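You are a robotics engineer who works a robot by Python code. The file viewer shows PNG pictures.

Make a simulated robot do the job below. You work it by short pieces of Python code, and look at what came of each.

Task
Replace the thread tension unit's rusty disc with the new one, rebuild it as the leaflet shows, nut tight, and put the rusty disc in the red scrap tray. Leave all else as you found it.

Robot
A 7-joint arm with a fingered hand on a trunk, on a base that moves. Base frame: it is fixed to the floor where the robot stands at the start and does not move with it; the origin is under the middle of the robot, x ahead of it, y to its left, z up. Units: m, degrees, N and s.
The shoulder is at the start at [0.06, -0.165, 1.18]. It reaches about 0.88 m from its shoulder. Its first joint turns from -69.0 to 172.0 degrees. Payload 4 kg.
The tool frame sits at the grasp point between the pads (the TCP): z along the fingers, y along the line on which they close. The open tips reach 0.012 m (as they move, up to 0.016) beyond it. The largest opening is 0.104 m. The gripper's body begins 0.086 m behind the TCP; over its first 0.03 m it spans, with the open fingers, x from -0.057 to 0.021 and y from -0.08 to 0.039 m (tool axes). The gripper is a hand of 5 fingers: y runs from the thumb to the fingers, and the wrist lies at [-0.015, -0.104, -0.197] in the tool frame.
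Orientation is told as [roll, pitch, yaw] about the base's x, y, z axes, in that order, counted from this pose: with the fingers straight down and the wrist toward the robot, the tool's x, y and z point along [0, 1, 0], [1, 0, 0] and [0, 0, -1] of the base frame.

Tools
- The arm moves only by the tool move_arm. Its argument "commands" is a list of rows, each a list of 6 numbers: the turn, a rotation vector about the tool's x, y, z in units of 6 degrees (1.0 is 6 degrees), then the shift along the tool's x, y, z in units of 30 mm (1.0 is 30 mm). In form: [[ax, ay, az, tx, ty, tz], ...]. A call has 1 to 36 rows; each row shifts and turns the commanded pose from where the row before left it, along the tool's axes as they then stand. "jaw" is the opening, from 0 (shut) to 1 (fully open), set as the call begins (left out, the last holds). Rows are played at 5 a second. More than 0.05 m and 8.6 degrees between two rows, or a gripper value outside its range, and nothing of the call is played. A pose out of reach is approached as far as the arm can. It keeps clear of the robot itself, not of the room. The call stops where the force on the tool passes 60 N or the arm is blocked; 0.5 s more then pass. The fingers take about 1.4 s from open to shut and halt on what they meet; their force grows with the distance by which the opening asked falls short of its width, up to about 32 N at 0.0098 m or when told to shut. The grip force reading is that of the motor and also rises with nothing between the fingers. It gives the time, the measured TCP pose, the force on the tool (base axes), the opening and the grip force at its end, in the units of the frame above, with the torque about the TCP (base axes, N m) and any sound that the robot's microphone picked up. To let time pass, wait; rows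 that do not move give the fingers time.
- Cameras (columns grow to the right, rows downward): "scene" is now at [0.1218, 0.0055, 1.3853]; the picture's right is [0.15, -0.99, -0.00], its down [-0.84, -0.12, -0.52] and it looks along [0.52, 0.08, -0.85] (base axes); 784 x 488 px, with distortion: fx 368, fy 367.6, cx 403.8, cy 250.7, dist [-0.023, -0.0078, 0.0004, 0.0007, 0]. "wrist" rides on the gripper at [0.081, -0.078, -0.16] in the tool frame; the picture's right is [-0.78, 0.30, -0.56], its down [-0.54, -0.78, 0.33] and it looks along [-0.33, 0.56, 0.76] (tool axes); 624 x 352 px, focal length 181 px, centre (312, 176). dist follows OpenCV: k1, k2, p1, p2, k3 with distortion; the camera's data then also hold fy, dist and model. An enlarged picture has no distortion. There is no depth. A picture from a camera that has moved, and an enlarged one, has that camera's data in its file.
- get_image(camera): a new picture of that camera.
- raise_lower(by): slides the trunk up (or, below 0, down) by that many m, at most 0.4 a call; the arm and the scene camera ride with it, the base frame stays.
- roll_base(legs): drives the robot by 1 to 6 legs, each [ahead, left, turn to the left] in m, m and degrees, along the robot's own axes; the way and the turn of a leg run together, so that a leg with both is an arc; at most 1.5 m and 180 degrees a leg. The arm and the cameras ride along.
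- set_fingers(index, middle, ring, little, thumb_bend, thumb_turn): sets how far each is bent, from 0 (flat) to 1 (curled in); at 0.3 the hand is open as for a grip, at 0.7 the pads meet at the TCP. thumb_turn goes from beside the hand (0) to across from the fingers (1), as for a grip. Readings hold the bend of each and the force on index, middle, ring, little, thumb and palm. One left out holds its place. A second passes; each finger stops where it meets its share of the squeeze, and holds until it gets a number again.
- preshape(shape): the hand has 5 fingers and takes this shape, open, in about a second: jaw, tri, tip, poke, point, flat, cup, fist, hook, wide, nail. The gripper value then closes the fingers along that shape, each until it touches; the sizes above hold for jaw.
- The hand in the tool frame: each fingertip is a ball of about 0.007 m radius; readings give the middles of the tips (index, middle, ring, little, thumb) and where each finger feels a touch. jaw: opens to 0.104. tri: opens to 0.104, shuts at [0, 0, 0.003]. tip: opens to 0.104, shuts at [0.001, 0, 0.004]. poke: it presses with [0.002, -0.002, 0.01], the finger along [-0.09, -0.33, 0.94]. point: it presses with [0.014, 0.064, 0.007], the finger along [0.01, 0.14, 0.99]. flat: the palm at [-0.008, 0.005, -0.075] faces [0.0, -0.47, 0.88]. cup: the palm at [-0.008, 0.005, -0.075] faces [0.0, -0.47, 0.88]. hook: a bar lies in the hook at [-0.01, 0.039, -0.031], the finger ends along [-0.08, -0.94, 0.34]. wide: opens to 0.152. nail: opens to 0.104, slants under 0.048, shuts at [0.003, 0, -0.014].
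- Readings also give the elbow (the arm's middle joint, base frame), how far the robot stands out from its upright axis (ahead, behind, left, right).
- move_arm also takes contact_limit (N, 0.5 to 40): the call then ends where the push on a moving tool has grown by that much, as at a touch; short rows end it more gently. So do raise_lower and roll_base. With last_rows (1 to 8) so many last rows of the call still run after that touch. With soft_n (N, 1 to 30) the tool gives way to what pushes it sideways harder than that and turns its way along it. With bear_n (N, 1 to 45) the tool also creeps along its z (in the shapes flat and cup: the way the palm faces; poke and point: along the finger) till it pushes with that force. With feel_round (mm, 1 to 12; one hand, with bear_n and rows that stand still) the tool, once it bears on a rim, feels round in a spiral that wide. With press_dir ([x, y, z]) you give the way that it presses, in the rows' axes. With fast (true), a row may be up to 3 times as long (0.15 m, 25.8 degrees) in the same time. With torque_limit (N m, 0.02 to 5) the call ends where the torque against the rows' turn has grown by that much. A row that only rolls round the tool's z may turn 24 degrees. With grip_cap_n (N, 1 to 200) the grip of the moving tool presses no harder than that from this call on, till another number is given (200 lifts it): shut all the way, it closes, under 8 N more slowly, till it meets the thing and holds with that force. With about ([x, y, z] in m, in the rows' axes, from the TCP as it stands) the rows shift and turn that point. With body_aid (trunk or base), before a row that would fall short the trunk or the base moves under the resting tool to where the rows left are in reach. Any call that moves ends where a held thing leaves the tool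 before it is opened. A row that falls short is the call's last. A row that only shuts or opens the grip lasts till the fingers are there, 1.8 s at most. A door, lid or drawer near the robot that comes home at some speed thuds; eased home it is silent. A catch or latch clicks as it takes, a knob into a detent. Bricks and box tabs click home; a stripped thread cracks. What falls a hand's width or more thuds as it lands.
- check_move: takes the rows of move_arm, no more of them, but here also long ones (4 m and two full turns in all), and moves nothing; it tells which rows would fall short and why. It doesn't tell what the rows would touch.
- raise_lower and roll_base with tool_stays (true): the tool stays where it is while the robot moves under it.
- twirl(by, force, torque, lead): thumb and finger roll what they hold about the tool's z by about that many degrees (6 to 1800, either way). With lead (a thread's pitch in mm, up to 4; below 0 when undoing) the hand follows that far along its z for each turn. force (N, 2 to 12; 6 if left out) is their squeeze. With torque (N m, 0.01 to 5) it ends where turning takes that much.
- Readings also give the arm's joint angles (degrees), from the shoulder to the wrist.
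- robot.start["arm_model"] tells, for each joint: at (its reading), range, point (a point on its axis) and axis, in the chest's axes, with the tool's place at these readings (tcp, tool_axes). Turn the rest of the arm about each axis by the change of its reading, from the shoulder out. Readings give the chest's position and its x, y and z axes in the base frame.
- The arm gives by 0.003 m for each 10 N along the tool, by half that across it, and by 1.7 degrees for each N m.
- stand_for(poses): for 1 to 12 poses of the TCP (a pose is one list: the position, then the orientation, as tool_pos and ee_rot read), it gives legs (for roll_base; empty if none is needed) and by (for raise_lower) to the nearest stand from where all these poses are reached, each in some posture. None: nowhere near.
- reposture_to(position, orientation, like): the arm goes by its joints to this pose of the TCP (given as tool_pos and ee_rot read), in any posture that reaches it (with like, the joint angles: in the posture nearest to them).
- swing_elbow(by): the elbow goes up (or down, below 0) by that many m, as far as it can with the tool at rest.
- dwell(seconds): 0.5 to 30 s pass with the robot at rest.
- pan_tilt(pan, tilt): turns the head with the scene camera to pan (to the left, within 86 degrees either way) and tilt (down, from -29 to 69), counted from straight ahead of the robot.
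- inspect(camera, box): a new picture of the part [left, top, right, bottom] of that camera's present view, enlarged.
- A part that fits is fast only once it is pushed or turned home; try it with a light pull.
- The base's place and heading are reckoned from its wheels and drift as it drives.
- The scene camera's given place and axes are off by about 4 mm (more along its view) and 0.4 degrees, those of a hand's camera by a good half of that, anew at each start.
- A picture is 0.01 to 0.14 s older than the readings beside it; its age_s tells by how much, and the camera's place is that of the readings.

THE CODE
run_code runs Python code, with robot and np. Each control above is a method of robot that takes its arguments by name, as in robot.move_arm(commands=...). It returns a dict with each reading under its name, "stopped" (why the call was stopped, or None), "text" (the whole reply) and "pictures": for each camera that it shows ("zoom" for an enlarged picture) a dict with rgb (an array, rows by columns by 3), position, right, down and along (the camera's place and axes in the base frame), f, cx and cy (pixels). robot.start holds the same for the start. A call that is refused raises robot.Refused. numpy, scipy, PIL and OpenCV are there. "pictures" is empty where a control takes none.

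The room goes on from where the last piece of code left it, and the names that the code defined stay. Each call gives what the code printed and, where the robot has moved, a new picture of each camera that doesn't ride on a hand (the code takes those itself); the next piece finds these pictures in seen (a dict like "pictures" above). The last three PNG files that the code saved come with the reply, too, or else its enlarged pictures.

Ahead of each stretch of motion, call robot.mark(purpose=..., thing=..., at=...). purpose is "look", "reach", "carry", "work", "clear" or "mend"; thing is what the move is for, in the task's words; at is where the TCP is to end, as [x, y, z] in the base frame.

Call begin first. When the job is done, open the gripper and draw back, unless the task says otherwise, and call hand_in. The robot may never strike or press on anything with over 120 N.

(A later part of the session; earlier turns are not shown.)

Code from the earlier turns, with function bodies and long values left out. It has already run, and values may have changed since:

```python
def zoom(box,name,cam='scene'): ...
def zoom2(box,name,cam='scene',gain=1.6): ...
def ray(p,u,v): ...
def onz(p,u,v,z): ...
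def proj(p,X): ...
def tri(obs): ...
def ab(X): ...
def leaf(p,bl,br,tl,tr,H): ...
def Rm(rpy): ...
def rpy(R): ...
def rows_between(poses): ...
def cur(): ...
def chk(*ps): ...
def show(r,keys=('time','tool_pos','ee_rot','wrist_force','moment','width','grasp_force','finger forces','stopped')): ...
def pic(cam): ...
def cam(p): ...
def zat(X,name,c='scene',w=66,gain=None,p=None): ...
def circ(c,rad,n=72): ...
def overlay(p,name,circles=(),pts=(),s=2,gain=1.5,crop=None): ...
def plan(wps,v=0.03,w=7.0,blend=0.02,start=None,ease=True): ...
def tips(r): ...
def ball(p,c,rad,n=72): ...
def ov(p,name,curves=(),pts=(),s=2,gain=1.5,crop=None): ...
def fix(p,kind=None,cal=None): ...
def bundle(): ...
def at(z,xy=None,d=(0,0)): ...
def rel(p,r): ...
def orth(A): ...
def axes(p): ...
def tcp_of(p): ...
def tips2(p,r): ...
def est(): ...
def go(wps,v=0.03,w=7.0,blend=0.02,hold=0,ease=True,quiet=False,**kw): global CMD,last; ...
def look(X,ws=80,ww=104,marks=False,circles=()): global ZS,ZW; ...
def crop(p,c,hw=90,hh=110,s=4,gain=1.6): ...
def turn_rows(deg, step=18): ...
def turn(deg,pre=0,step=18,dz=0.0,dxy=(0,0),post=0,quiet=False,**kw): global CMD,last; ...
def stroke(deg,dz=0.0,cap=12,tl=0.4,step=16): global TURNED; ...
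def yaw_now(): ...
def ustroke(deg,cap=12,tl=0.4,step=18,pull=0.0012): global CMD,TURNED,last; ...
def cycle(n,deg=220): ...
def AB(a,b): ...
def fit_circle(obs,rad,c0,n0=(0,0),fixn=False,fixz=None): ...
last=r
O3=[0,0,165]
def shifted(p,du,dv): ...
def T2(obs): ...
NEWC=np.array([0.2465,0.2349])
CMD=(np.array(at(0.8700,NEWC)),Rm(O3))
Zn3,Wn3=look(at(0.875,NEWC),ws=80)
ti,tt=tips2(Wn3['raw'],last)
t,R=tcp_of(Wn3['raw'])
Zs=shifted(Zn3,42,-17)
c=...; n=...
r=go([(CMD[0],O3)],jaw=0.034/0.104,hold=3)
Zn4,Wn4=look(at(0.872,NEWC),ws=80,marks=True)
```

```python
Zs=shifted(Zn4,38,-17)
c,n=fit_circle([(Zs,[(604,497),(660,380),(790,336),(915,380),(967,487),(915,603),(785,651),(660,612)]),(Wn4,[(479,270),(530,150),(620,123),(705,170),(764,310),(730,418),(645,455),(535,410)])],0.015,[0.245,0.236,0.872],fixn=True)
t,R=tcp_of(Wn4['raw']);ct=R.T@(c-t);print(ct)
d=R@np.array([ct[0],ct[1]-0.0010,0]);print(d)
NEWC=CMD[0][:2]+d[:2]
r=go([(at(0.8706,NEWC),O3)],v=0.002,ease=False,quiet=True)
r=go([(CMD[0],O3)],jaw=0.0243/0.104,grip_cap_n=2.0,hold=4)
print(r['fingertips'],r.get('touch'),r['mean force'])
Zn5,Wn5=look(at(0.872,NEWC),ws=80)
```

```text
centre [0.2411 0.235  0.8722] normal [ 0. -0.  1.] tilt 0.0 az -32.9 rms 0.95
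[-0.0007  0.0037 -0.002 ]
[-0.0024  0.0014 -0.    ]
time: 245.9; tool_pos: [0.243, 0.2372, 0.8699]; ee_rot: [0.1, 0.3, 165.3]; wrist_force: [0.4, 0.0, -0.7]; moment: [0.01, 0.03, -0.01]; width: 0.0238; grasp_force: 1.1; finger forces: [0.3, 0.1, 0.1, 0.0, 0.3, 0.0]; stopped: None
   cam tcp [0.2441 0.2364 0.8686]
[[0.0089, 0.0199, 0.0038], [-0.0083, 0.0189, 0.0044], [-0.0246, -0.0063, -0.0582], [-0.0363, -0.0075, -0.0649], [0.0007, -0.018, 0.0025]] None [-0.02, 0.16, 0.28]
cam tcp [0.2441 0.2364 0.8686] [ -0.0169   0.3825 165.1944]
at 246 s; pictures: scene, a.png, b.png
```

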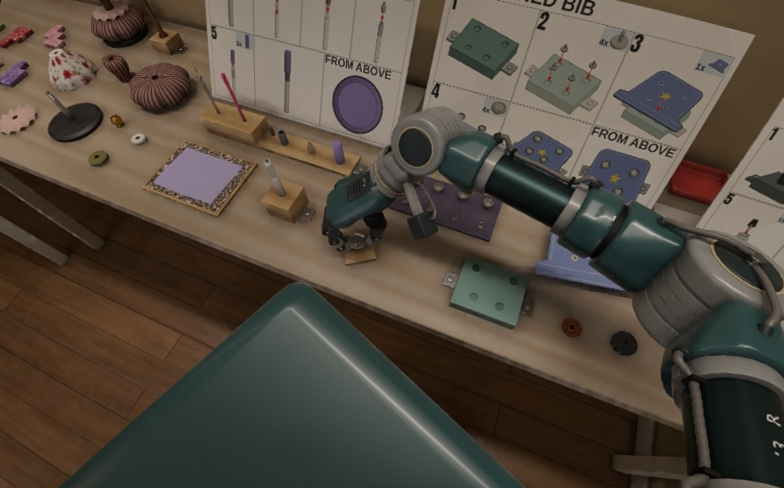

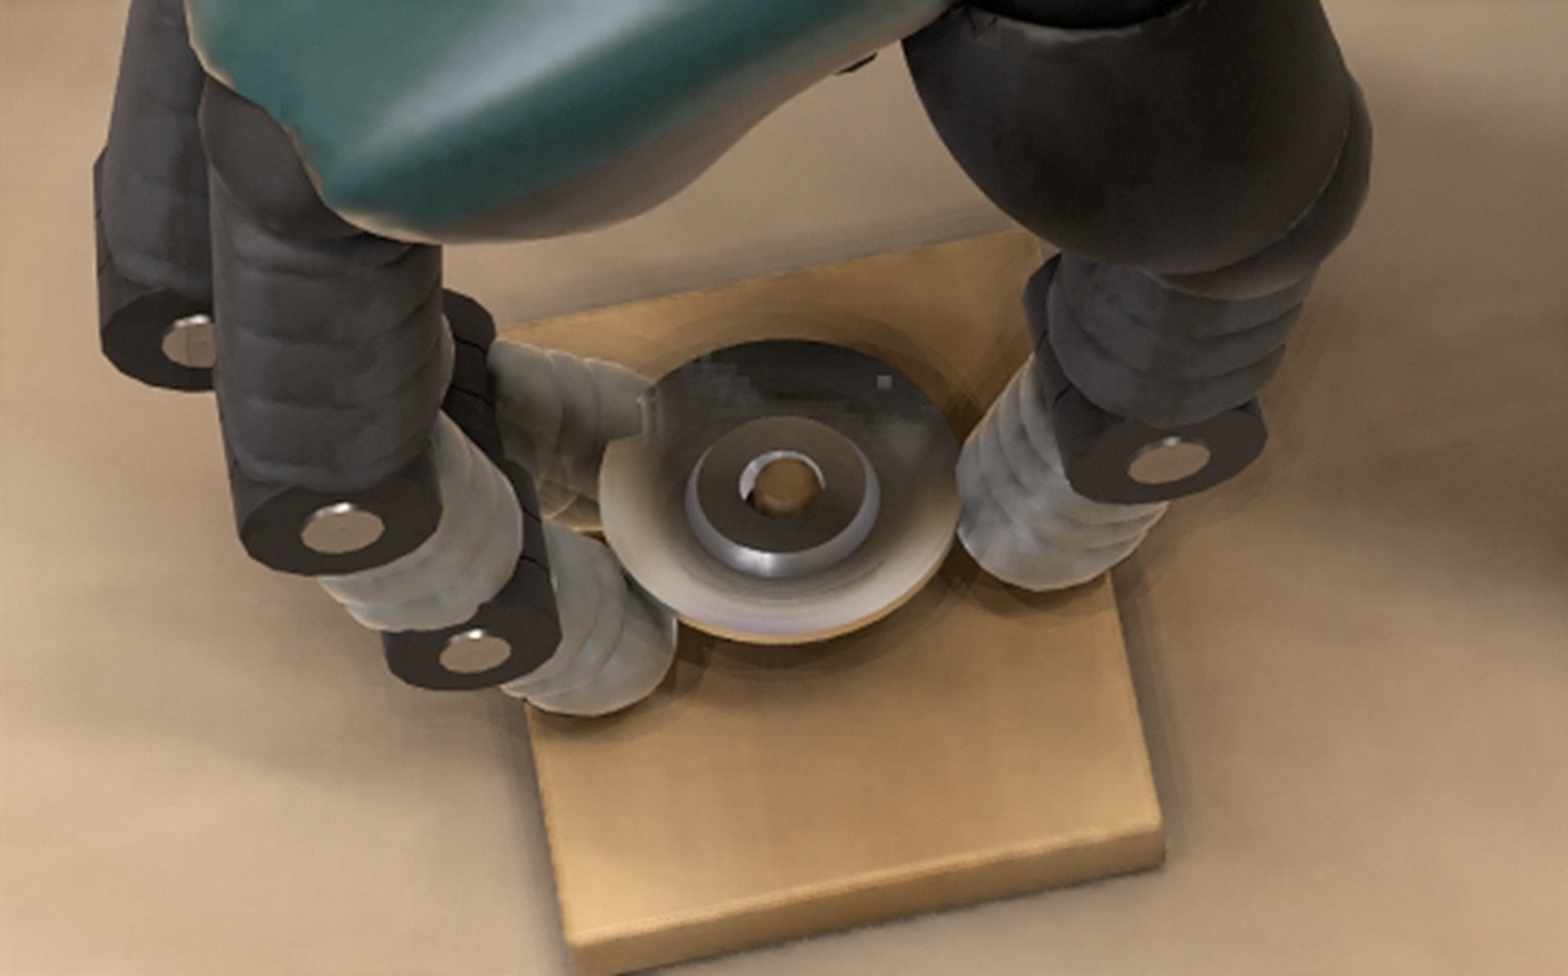

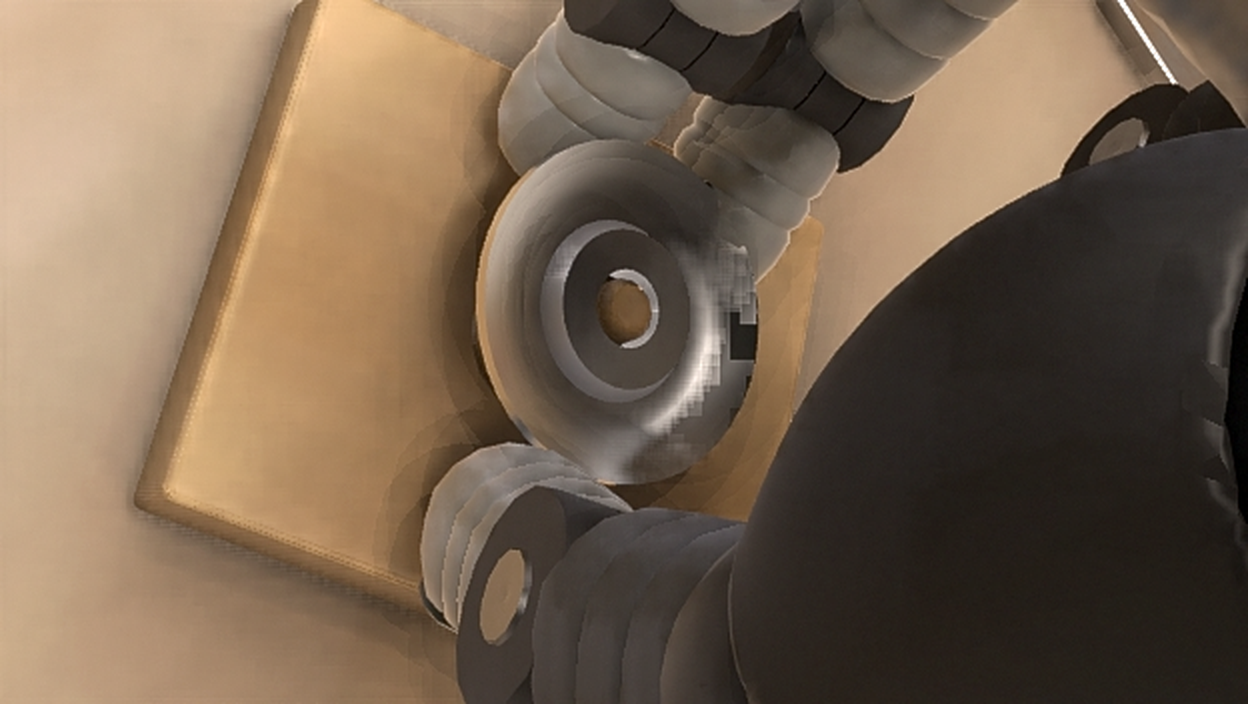

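```python
ti,tt=tips2(Wn5['raw'],last);print(2*proj(Zn5,ti)+1,2*proj(Zn5,tt)+1)
Zs=shifted(Zn5,20,-14)
c,n=fit_circle([(Zs,[(599,490),(660,378),(785,338),(905,378),(960,480),(912,588),(785,636),(660,598)]),(Wn5,[(486,290),(525,175),(610,139),(700,178),(758,330),(725,435),(640,483),(530,430)])],0.015,[0.245,0.236,0.872])
t,R=tcp_of(Wn5['raw']);print(R.T@(c-t),R.T@n)
robot.mark(purpose='carry',thing='new disc',at=at(0.905))
r=go([(at(0.888,NEWC),O3)],v=0.002)
print(r['fingertips'],r.get('touch'))
Zn6,Wn6=look(at(0.885,NEWC),ws=80)
```

```text
[568.3911 641.6219] [1020.7275  507.9116]
centre [0.241  0.2367 0.8719] normal [0.0877 0.0714 0.9936] tilt 6.5 az 39.2 rms 2.21
[ 0.0005  0.003  -0.0033] [-0.0918 -0.0731 -0.9931]
time: 247.0; tool_pos: [0.2438, 0.2356, 0.8723]; ee_rot: [0.1, 0.3, 165.3]; wrist_force: [0.2, 0.6, 0.4]; moment: [0.07, -0.01, 0.01]; width: 0.0259; grasp_force: 0.2; finger forces: [0.1, 0.0, 0.0, 0.1, 0.1, 0.0]; stopped: stopped in row 4: the held thing left the tool; the commanded pose is now the measured one
   cam tcp [0.2425 0.2351 0.8724]
[[0.0089, 0.0199, 0.0038], [-0.0083, 0.0189, 0.0044], [-0.0251, -0.0072, -0.0562], [-0.0371, -0.0083, -0.0615], [0.0005, -0.0201, 0.0032]] None
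cam tcp [0.2425 0.2351 0.8724] [  0.0168   0.2449 165.1141]
at 247 s; pictures: scene, a.png, b.png
```

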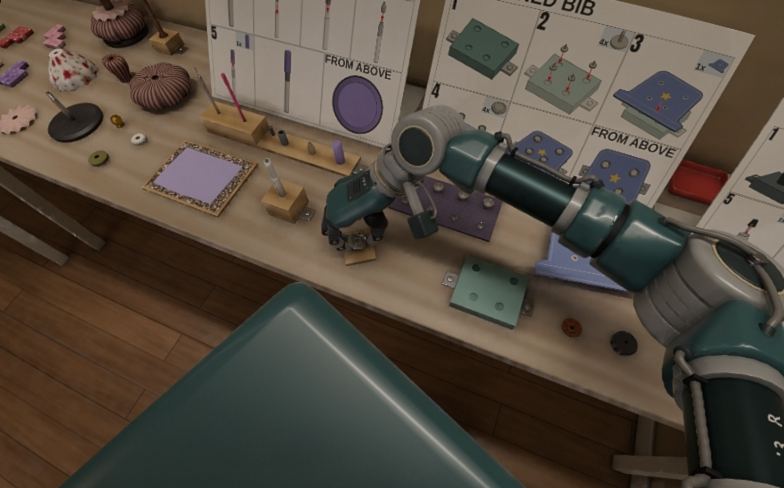

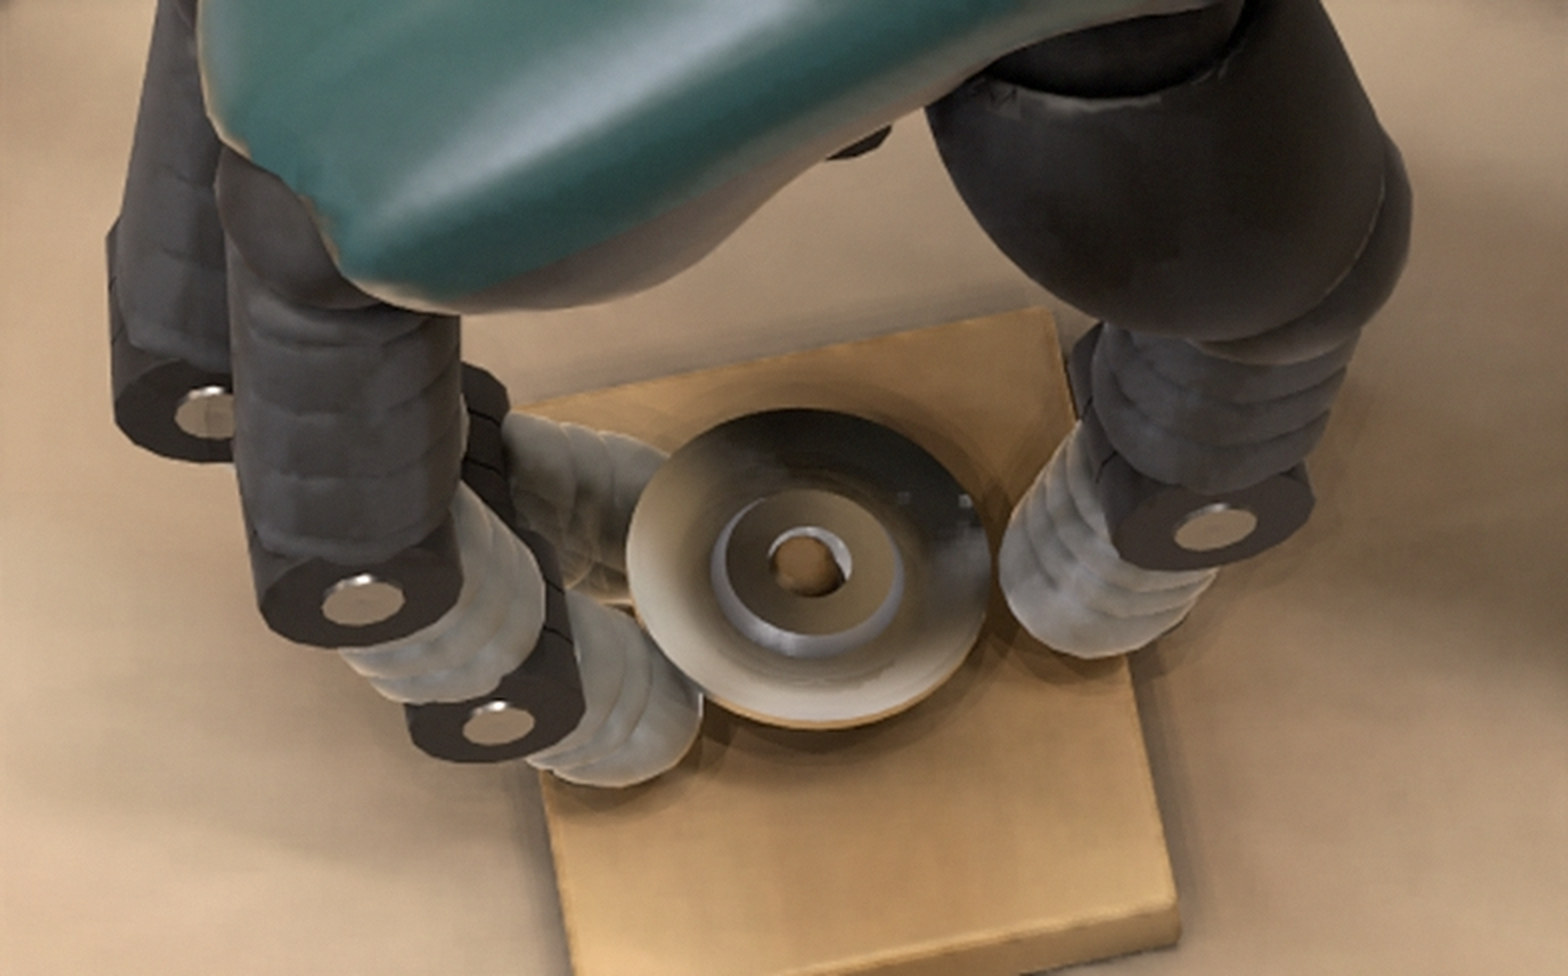

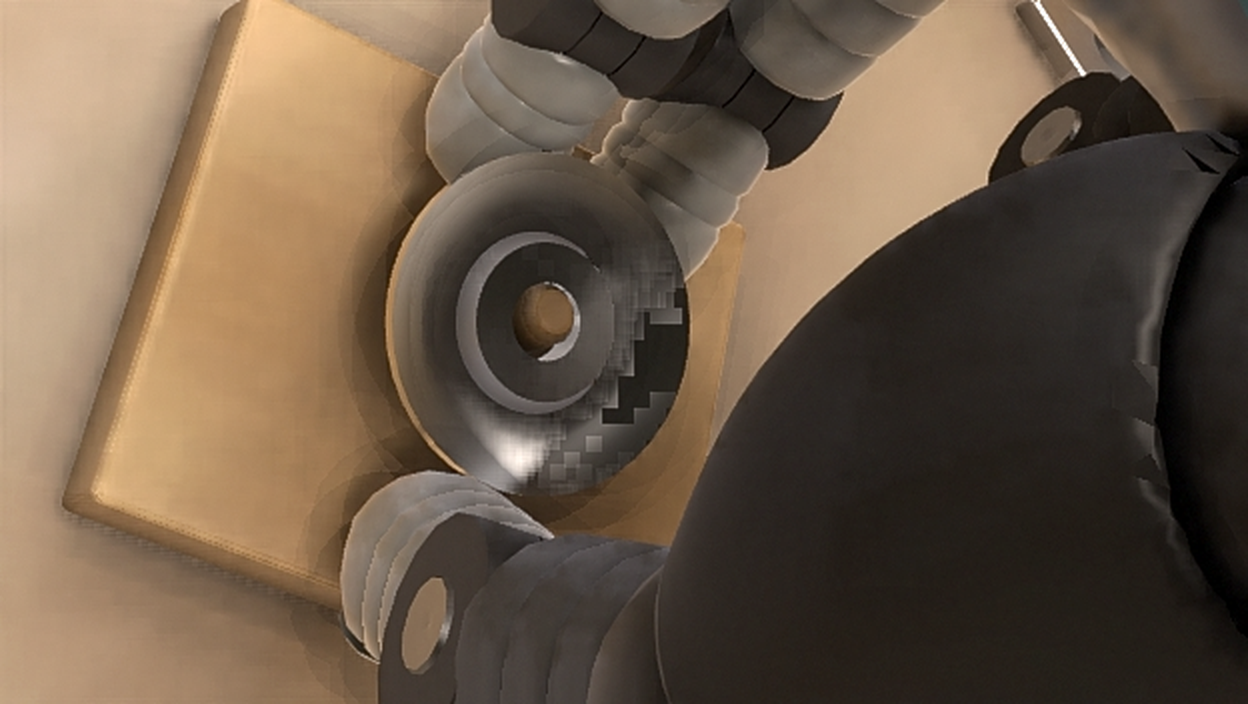

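```python
robot.mark(purpose='mend',thing='new disc',at=at(0.89,NEWC))
CMD=(np.array([*NEWC,0.8730]),Rm(O3))
r=go([(at(0.8735,NEWC),O3),(at(0.875,NEWC),O3),(at(0.892,NEWC),O3)],v=0.004,blend=0.002,jaw=0.042/0.104,quiet=True)
r=robot.preshape(shape='nail');last=r;print(r['fingertips'])
r=go([(at(0.888,NEWC),O3)],v=0.002,jaw=0.038/0.104,hold=3)
print(r['fingertips'],r['bend'])
Zn7,Wn7=look(at(0.885,NEWC),ws=90,marks=True)
```

```text
[[0.0012, 0.0538, 0.0034], [-0.0088, -0.0029, -0.0449], [-0.0251, -0.0072, -0.0562], [-0.0371, -0.0083, -0.0615], [0.0, -0.0591, 0.0017]]
time: 252.2; tool_pos: [0.2416, 0.2369, 0.8879]; ee_rot: [0.1, 0.3, 165.3]; wrist_force: [0.3, 0.5, -0.2]; moment: [-0.02, 0.02, 0.0]; width: 0.0384; grasp_force: 0.0; finger forces: [0.0, 0.0, 0.0, 0.1, 0.1, 0.0]; stopped: None
   cam tcp [0.2435 0.2365 0.8874]
[[0.0005, 0.0271, -0.0135], [-0.009, -0.0036, -0.047], [-0.025, -0.0071, -0.0546], [-0.0359, -0.0083, -0.0622], [0.0013, -0.0271, -0.0159]] [0.65, 0.93, 0.95, 0.96, 0.44, 1.0]
cam tcp [0.2435 0.2365 0.8874] [  0.0361   0.3132 165.2013]
at 252 s; pictures: scene, a.png, b.png
```

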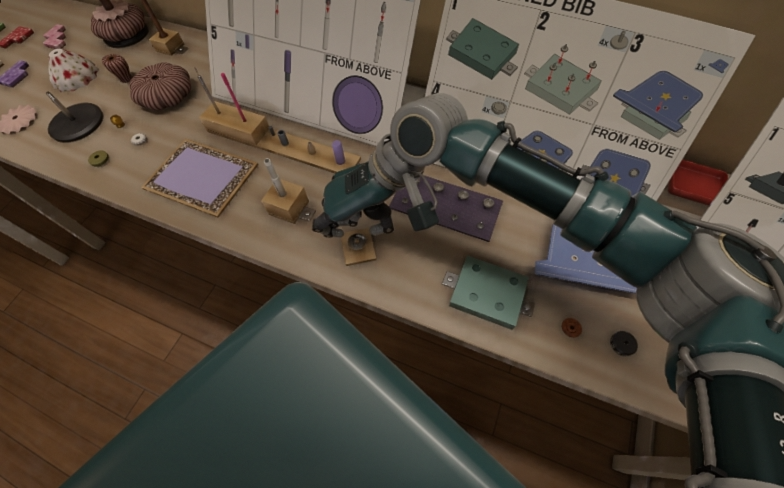

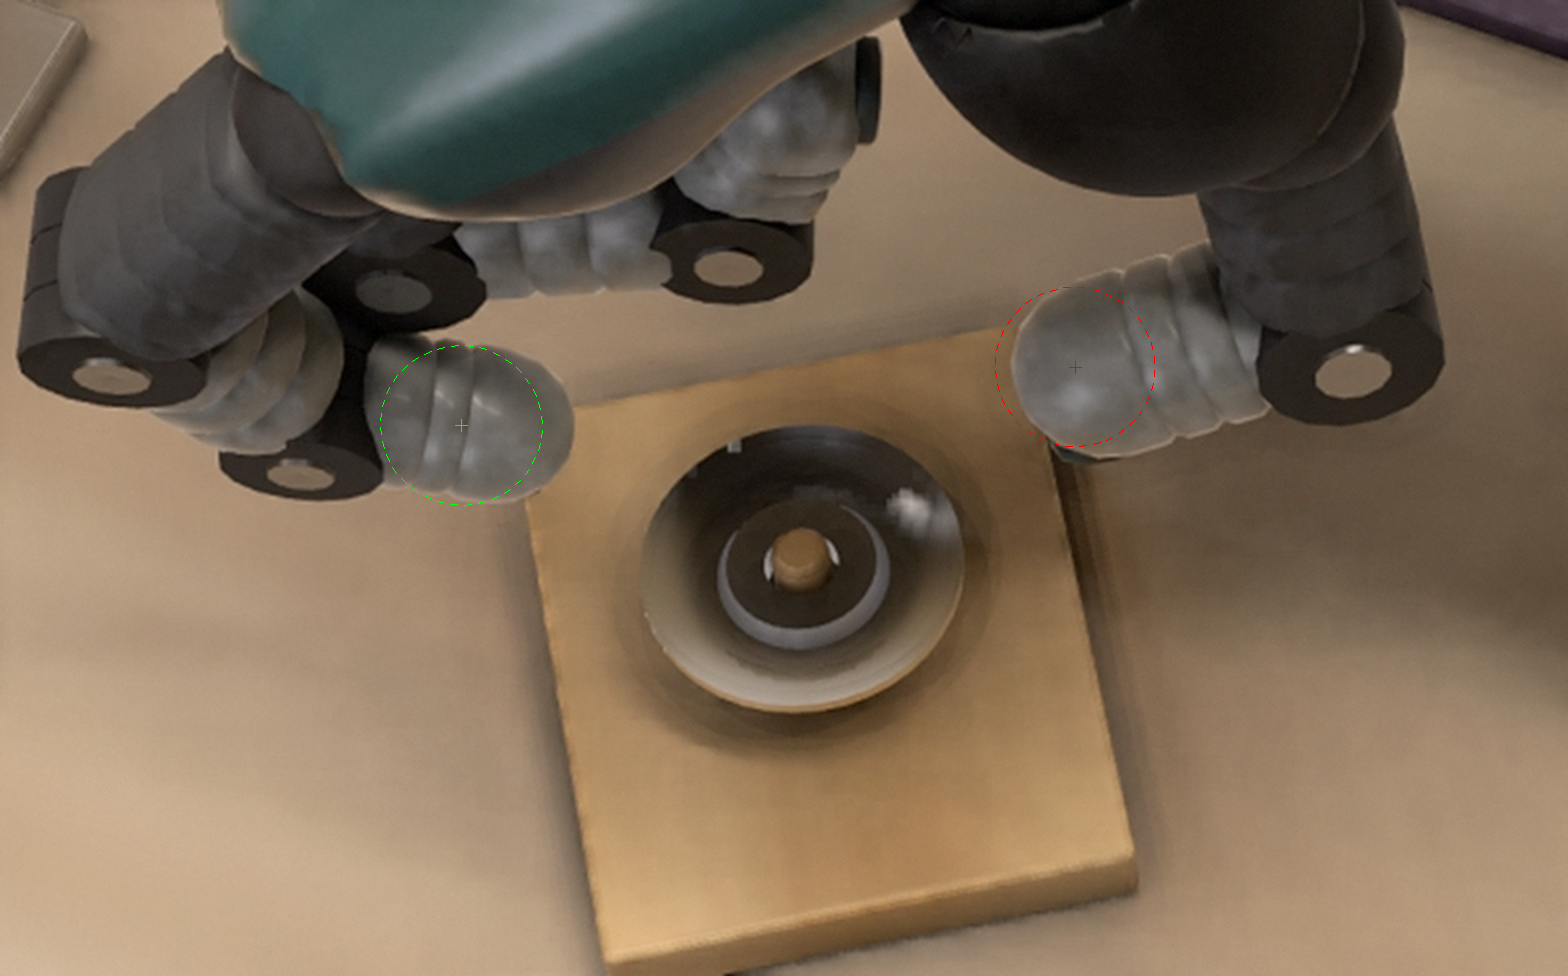

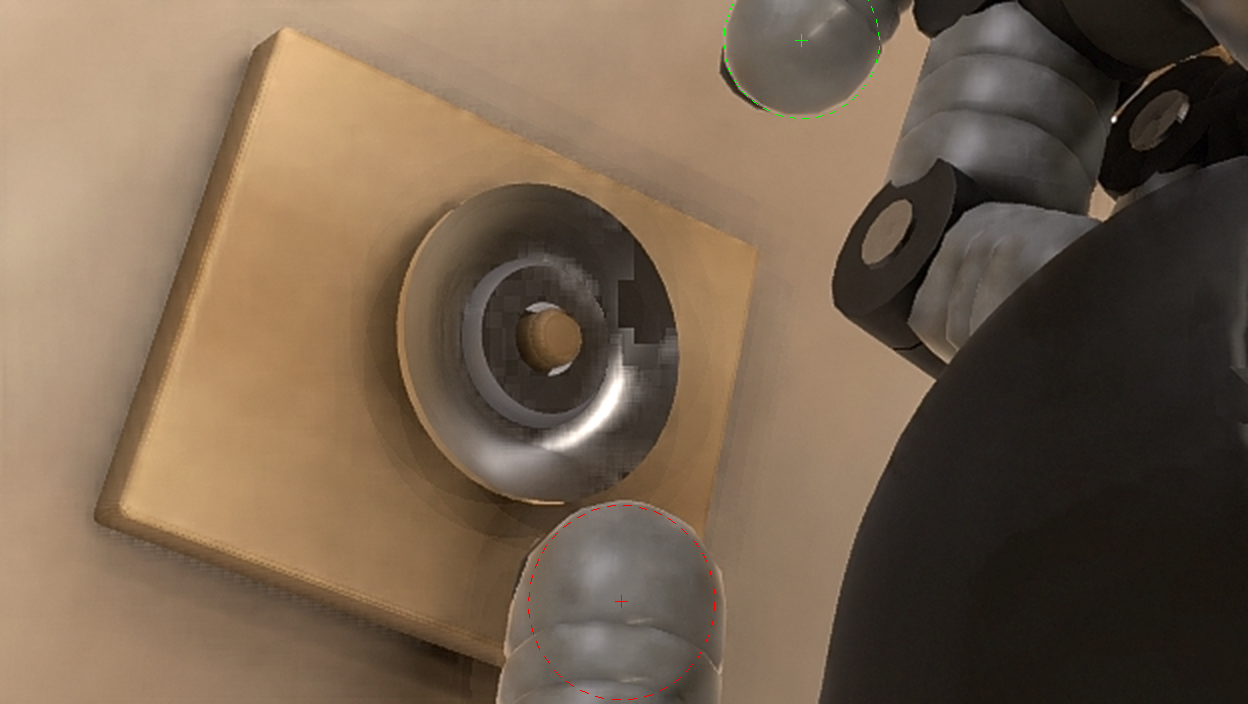

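```python
Zs=shifted(Zn7,24,-2)
c,n=fit_circle([(Zs,[(639,572),(690,468),(810,425),(920,468),(964,560),(915,663),(800,708),(688,668)]),(Wn7,[(402,330),(450,212),(535,182),(620,225),(679,365),(645,462),(565,501),(458,458)])],0.015,[0.245,0.236,0.872],fixn=True)
t,R=tcp_of(Wn7['raw']);ct=R.T@(c-t);print(ct)
d=R@np.array([ct[0]-0.0010,ct[1],ct[2]-(-0.0148+0.0038-0.0005)]);print(d)
robot.mark(purpose='reach',thing='new disc',at=list(CMD[0]+d))
NEWC=CMD[0][:2]+d[:2];ZN_=CMD[0][2]+d[2]
r=go([(at(ZN_,NEWC),O3)],v=0.006,jaw=0.035/0.104)
print(r['fingertips'],r['bend'])
Zn8,Wn8=look(at(0.873,NEWC),ws=80,marks=True)
```

```text
centre [0.2407 0.2368 0.8715] normal [ 0. -0.  1.] tilt 0.0 az -60.2 rms 0.99
[0.0005 0.0029 0.0159]
[-0.0025  0.0012 -0.0274]
time: 253.9; tool_pos: [0.2408, 0.2367, 0.8602]; ee_rot: [0.1, 0.3, 165.3]; wrist_force: [-0.1, 0.6, -0.2]; moment: [0.02, 0.01, 0.0]; width: 0.035; grasp_force: 0.1; finger forces: [0.1, 0.0, 0.0, 0.0, 0.0, 0.0]; stopped: None
   cam tcp [0.2403 0.2364 0.8595]
[[0.0022, 0.025, -0.0144], [-0.0085, -0.0045, -0.0468], [-0.0241, -0.0063, -0.0555], [-0.0369, -0.008, -0.0603], [0.0009, -0.0253, -0.0151]] [0.68, 0.93, 0.95, 0.96, 0.48, 1.0]
cam tcp [0.2403 0.2364 0.8595] [ -0.0026   0.3278 165.2119]
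at 254 s; pictures: scene, a.png, b.png
```

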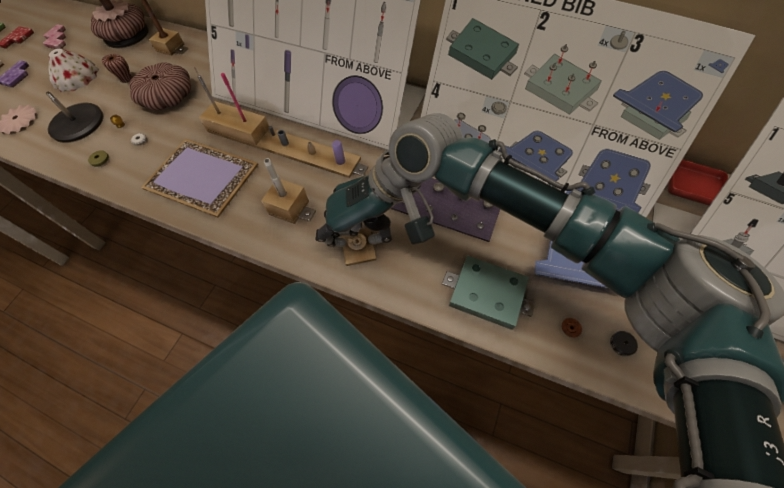

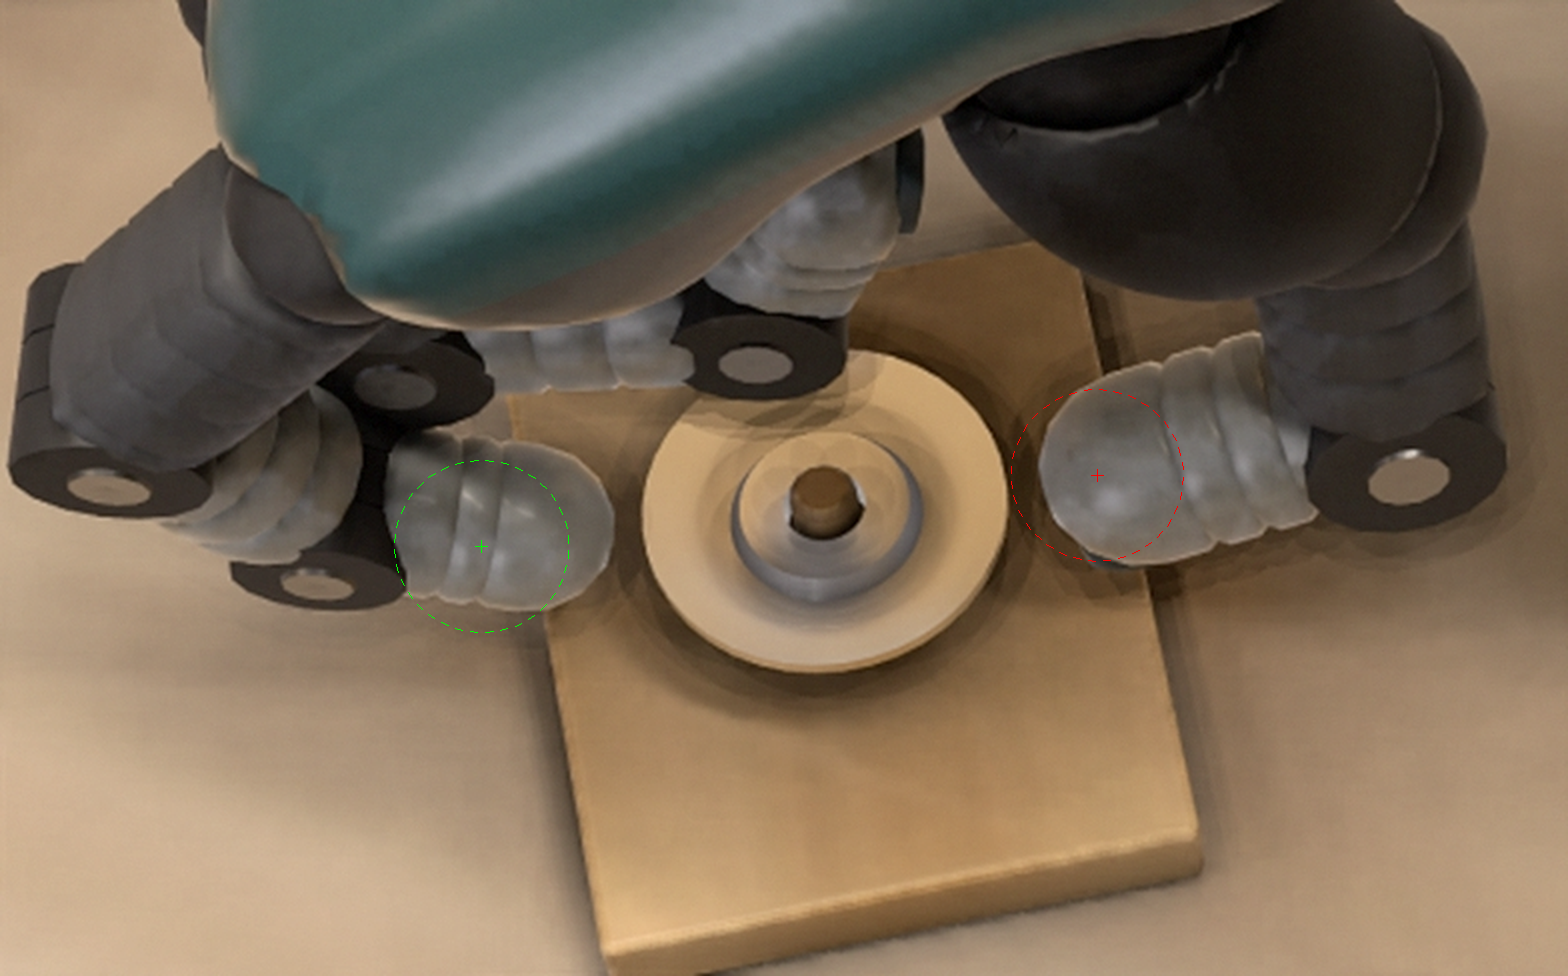

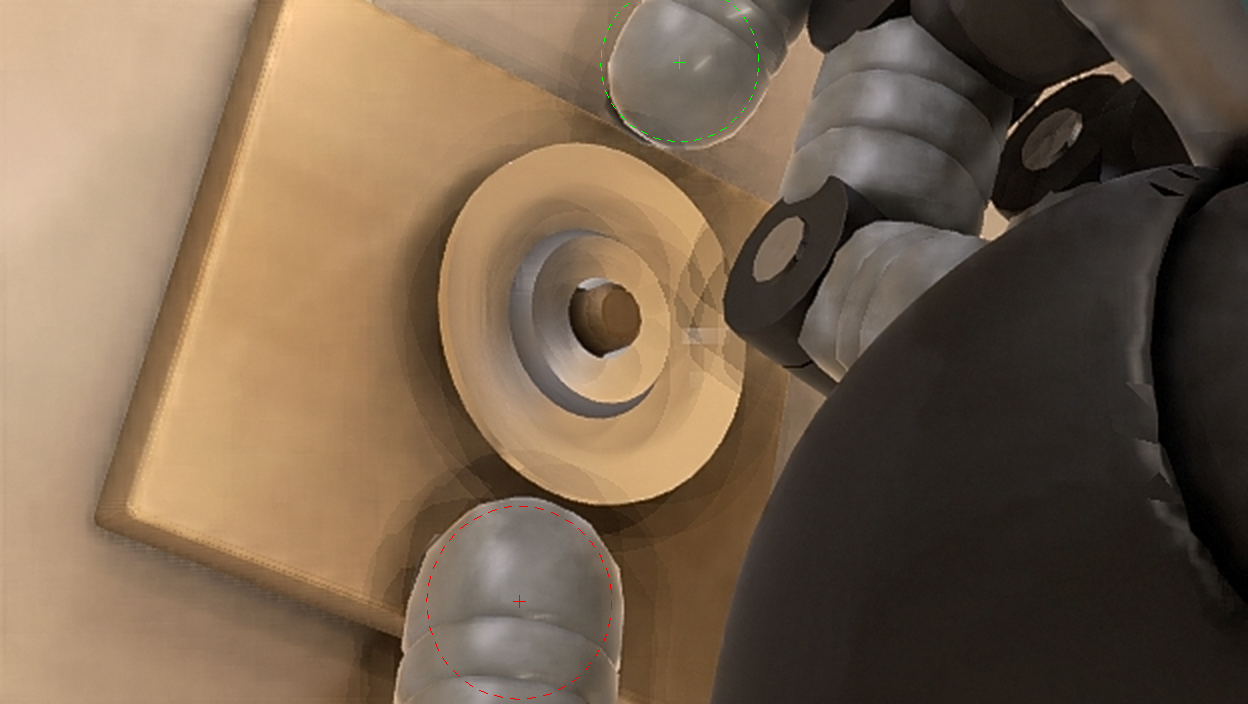

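```python
Zs=shifted(Zn8,36,-12)
c,n=fit_circle([(Zs,[(642,515),(690,405),(900,362),(970,412),(1008,500),(955,618),(825,666),(700,627)]),(Wn8,[(444,290),(490,175),(580,142),(680,192),(743,390),(700,475),(620,503),(505,457)])],0.015,[0.245,0.236,0.872],fixn=True)
t,R=tcp_of(Wn8['raw']);ct=R.T@(c-t);print(ct)
```

```text
centre [0.2399 0.2358 0.8719] normal [ 0. -0.  1.] tilt 0.0 az -55.7 rms 1.61
[ 0.0007  0.0002 -0.0125]
at 254 s; pictures: none, as the robot has not moved
```

```python
d=R@np.array([-0.0006,0.0002,-0.0010])
r=go([(CMD[0]+d,O3)],quiet=True)
r=go([(CMD[0],O3)],jaw=0.0,grip_cap_n=4,hold=4)
print(r['fingertips'],r.get('touch'),r['mean force'])
Zn9,Wn9=look(at(0.873,NEWC),ws=80)
```

```text
time: 256.3; tool_pos: [0.241, 0.2379, 0.862]; ee_rot: [0.1, 0.2, 165.3]; wrist_force: [0.9, 0.2, 3.9]; moment: [0.01, 0.02, -0.02]; width: 0.0232; grasp_force: 4.0; finger forces: [5.0, 0.0, 0.0, 0.1, 5.0, 0.0]; stopped: None
   cam tcp [0.2413 0.2382 0.8615]
[[0.0037, 0.0194, -0.0138], [-0.009, -0.0035, -0.0545], [-0.0252, -0.0061, -0.0627], [-0.0361, -0.0068, -0.0668], [0.0028, -0.0202, -0.0159]] [[0.0017, 0.0155, -0.0091], None, None, None, [0.0037, -0.0154, -0.0086]] [0.1, 0.22, 1.04]
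cam tcp [0.2413 0.2382 0.8615] [  0.0515   0.2143 165.2268]
at 256 s; pictures: scene, a.png, b.png
```

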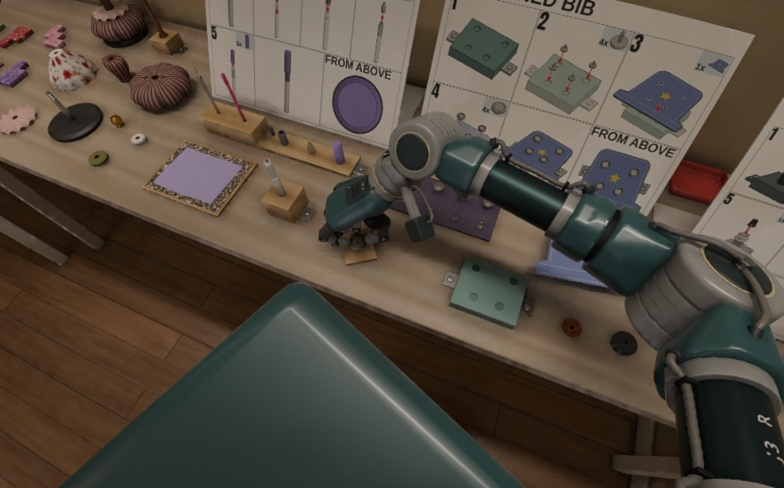

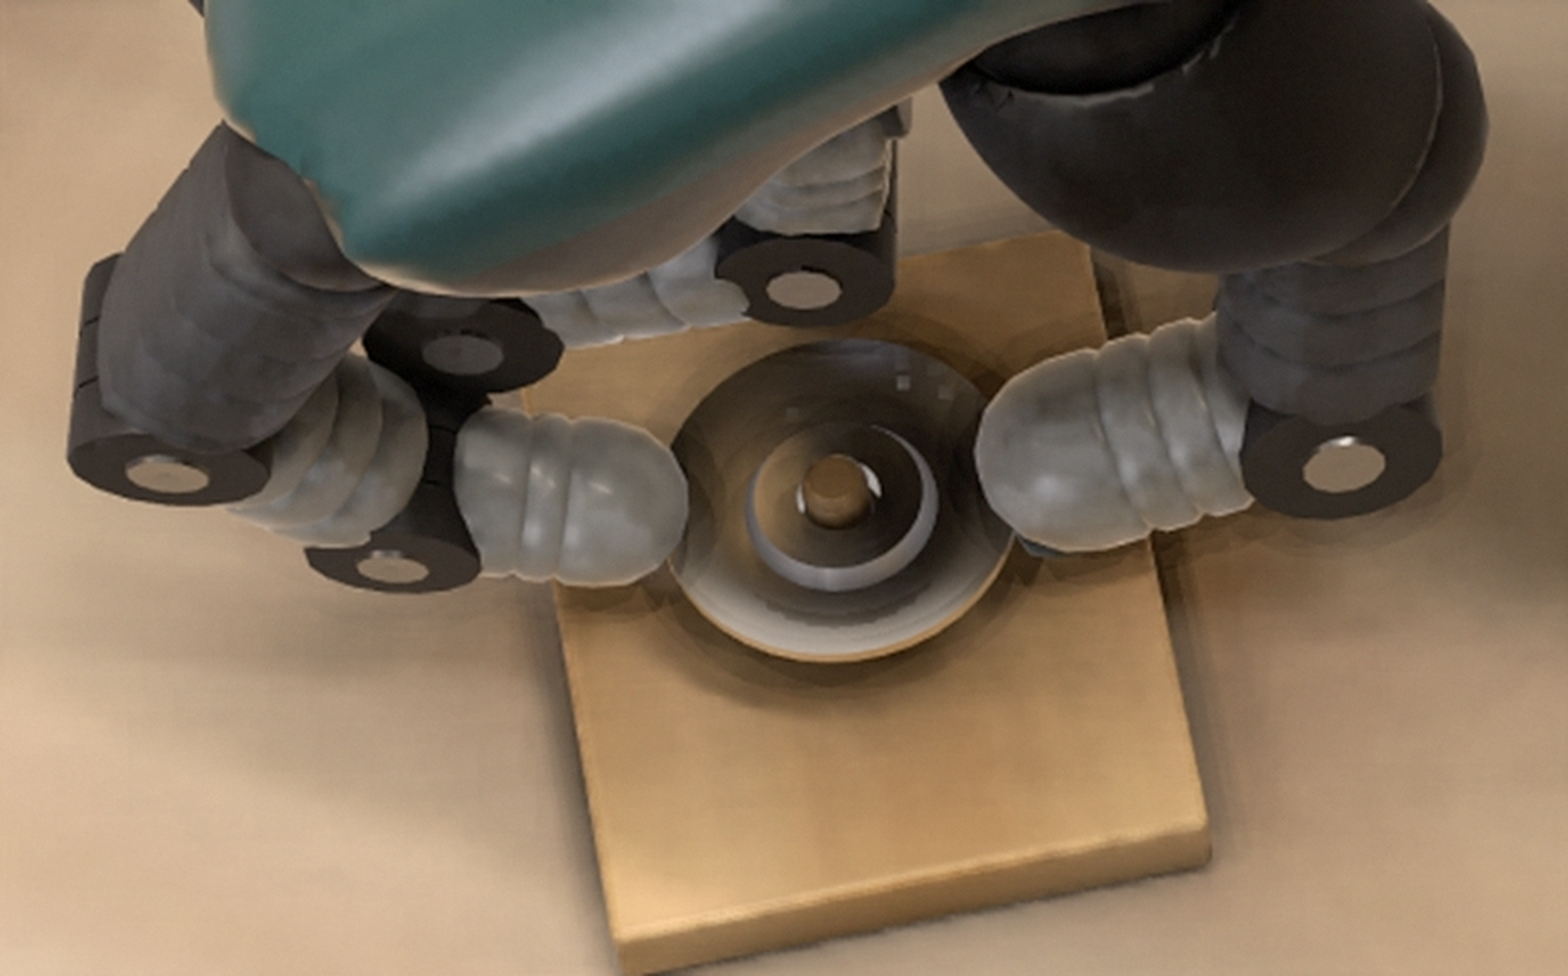

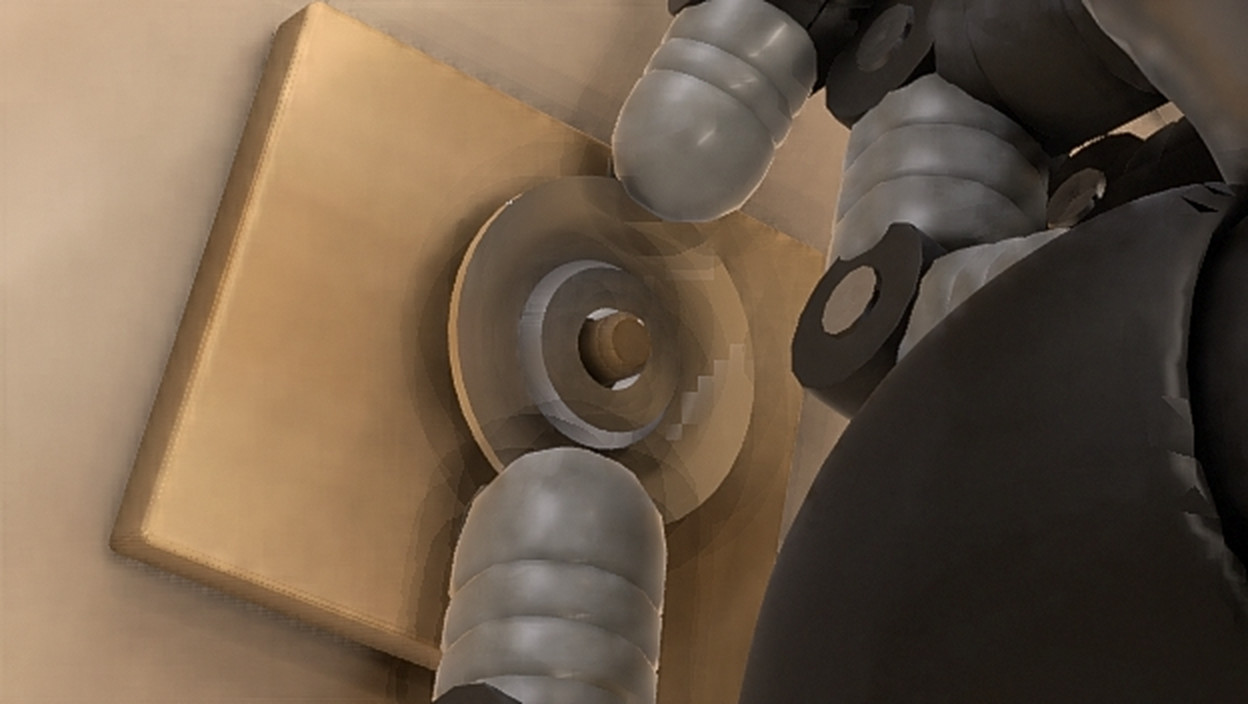

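```python
robot.mark(purpose='carry',thing='new disc',at=at(0.93))
r=go([(CMD[0]+[0,0,0.008],O3)],v=0.0016,ease=False,hold=2)
print(r['fingertips'],r.get('touch'),r.get('mean force'))
Zn10,Wn10=look(at(0.879,NEWC),ws=80)
```

```text
time: 257.8; tool_pos: [0.2405, 0.2381, 0.8692]; ee_rot: [0.1, 0.3, 165.3]; wrist_force: [0.5, 0.1, 0.1]; moment: [-0.02, -0.01, 0.05]; width: 0.0223; grasp_force: 4.3; finger forces: [5.0, 0.0, 0.0, 0.0, 4.0, 0.0]; stopped: None
   cam tcp [0.2402 0.2385 0.8687]
[[0.0032, 0.018, -0.0136], [-0.009, -0.0035, -0.0545], [-0.0252, -0.0061, -0.0627], [-0.0361, -0.0068, -0.0668], [0.0028, -0.0202, -0.0159]] [[0.0007, 0.0141, -0.0085], None, None, None, [0.0023, -0.0154, -0.0078]] [0.45, 0.06, -0.06]
cam tcp [0.2402 0.2385 0.8687] [  0.0858   0.2358 165.1082]
at 258 s; pictures: scene, a.png, b.png
```

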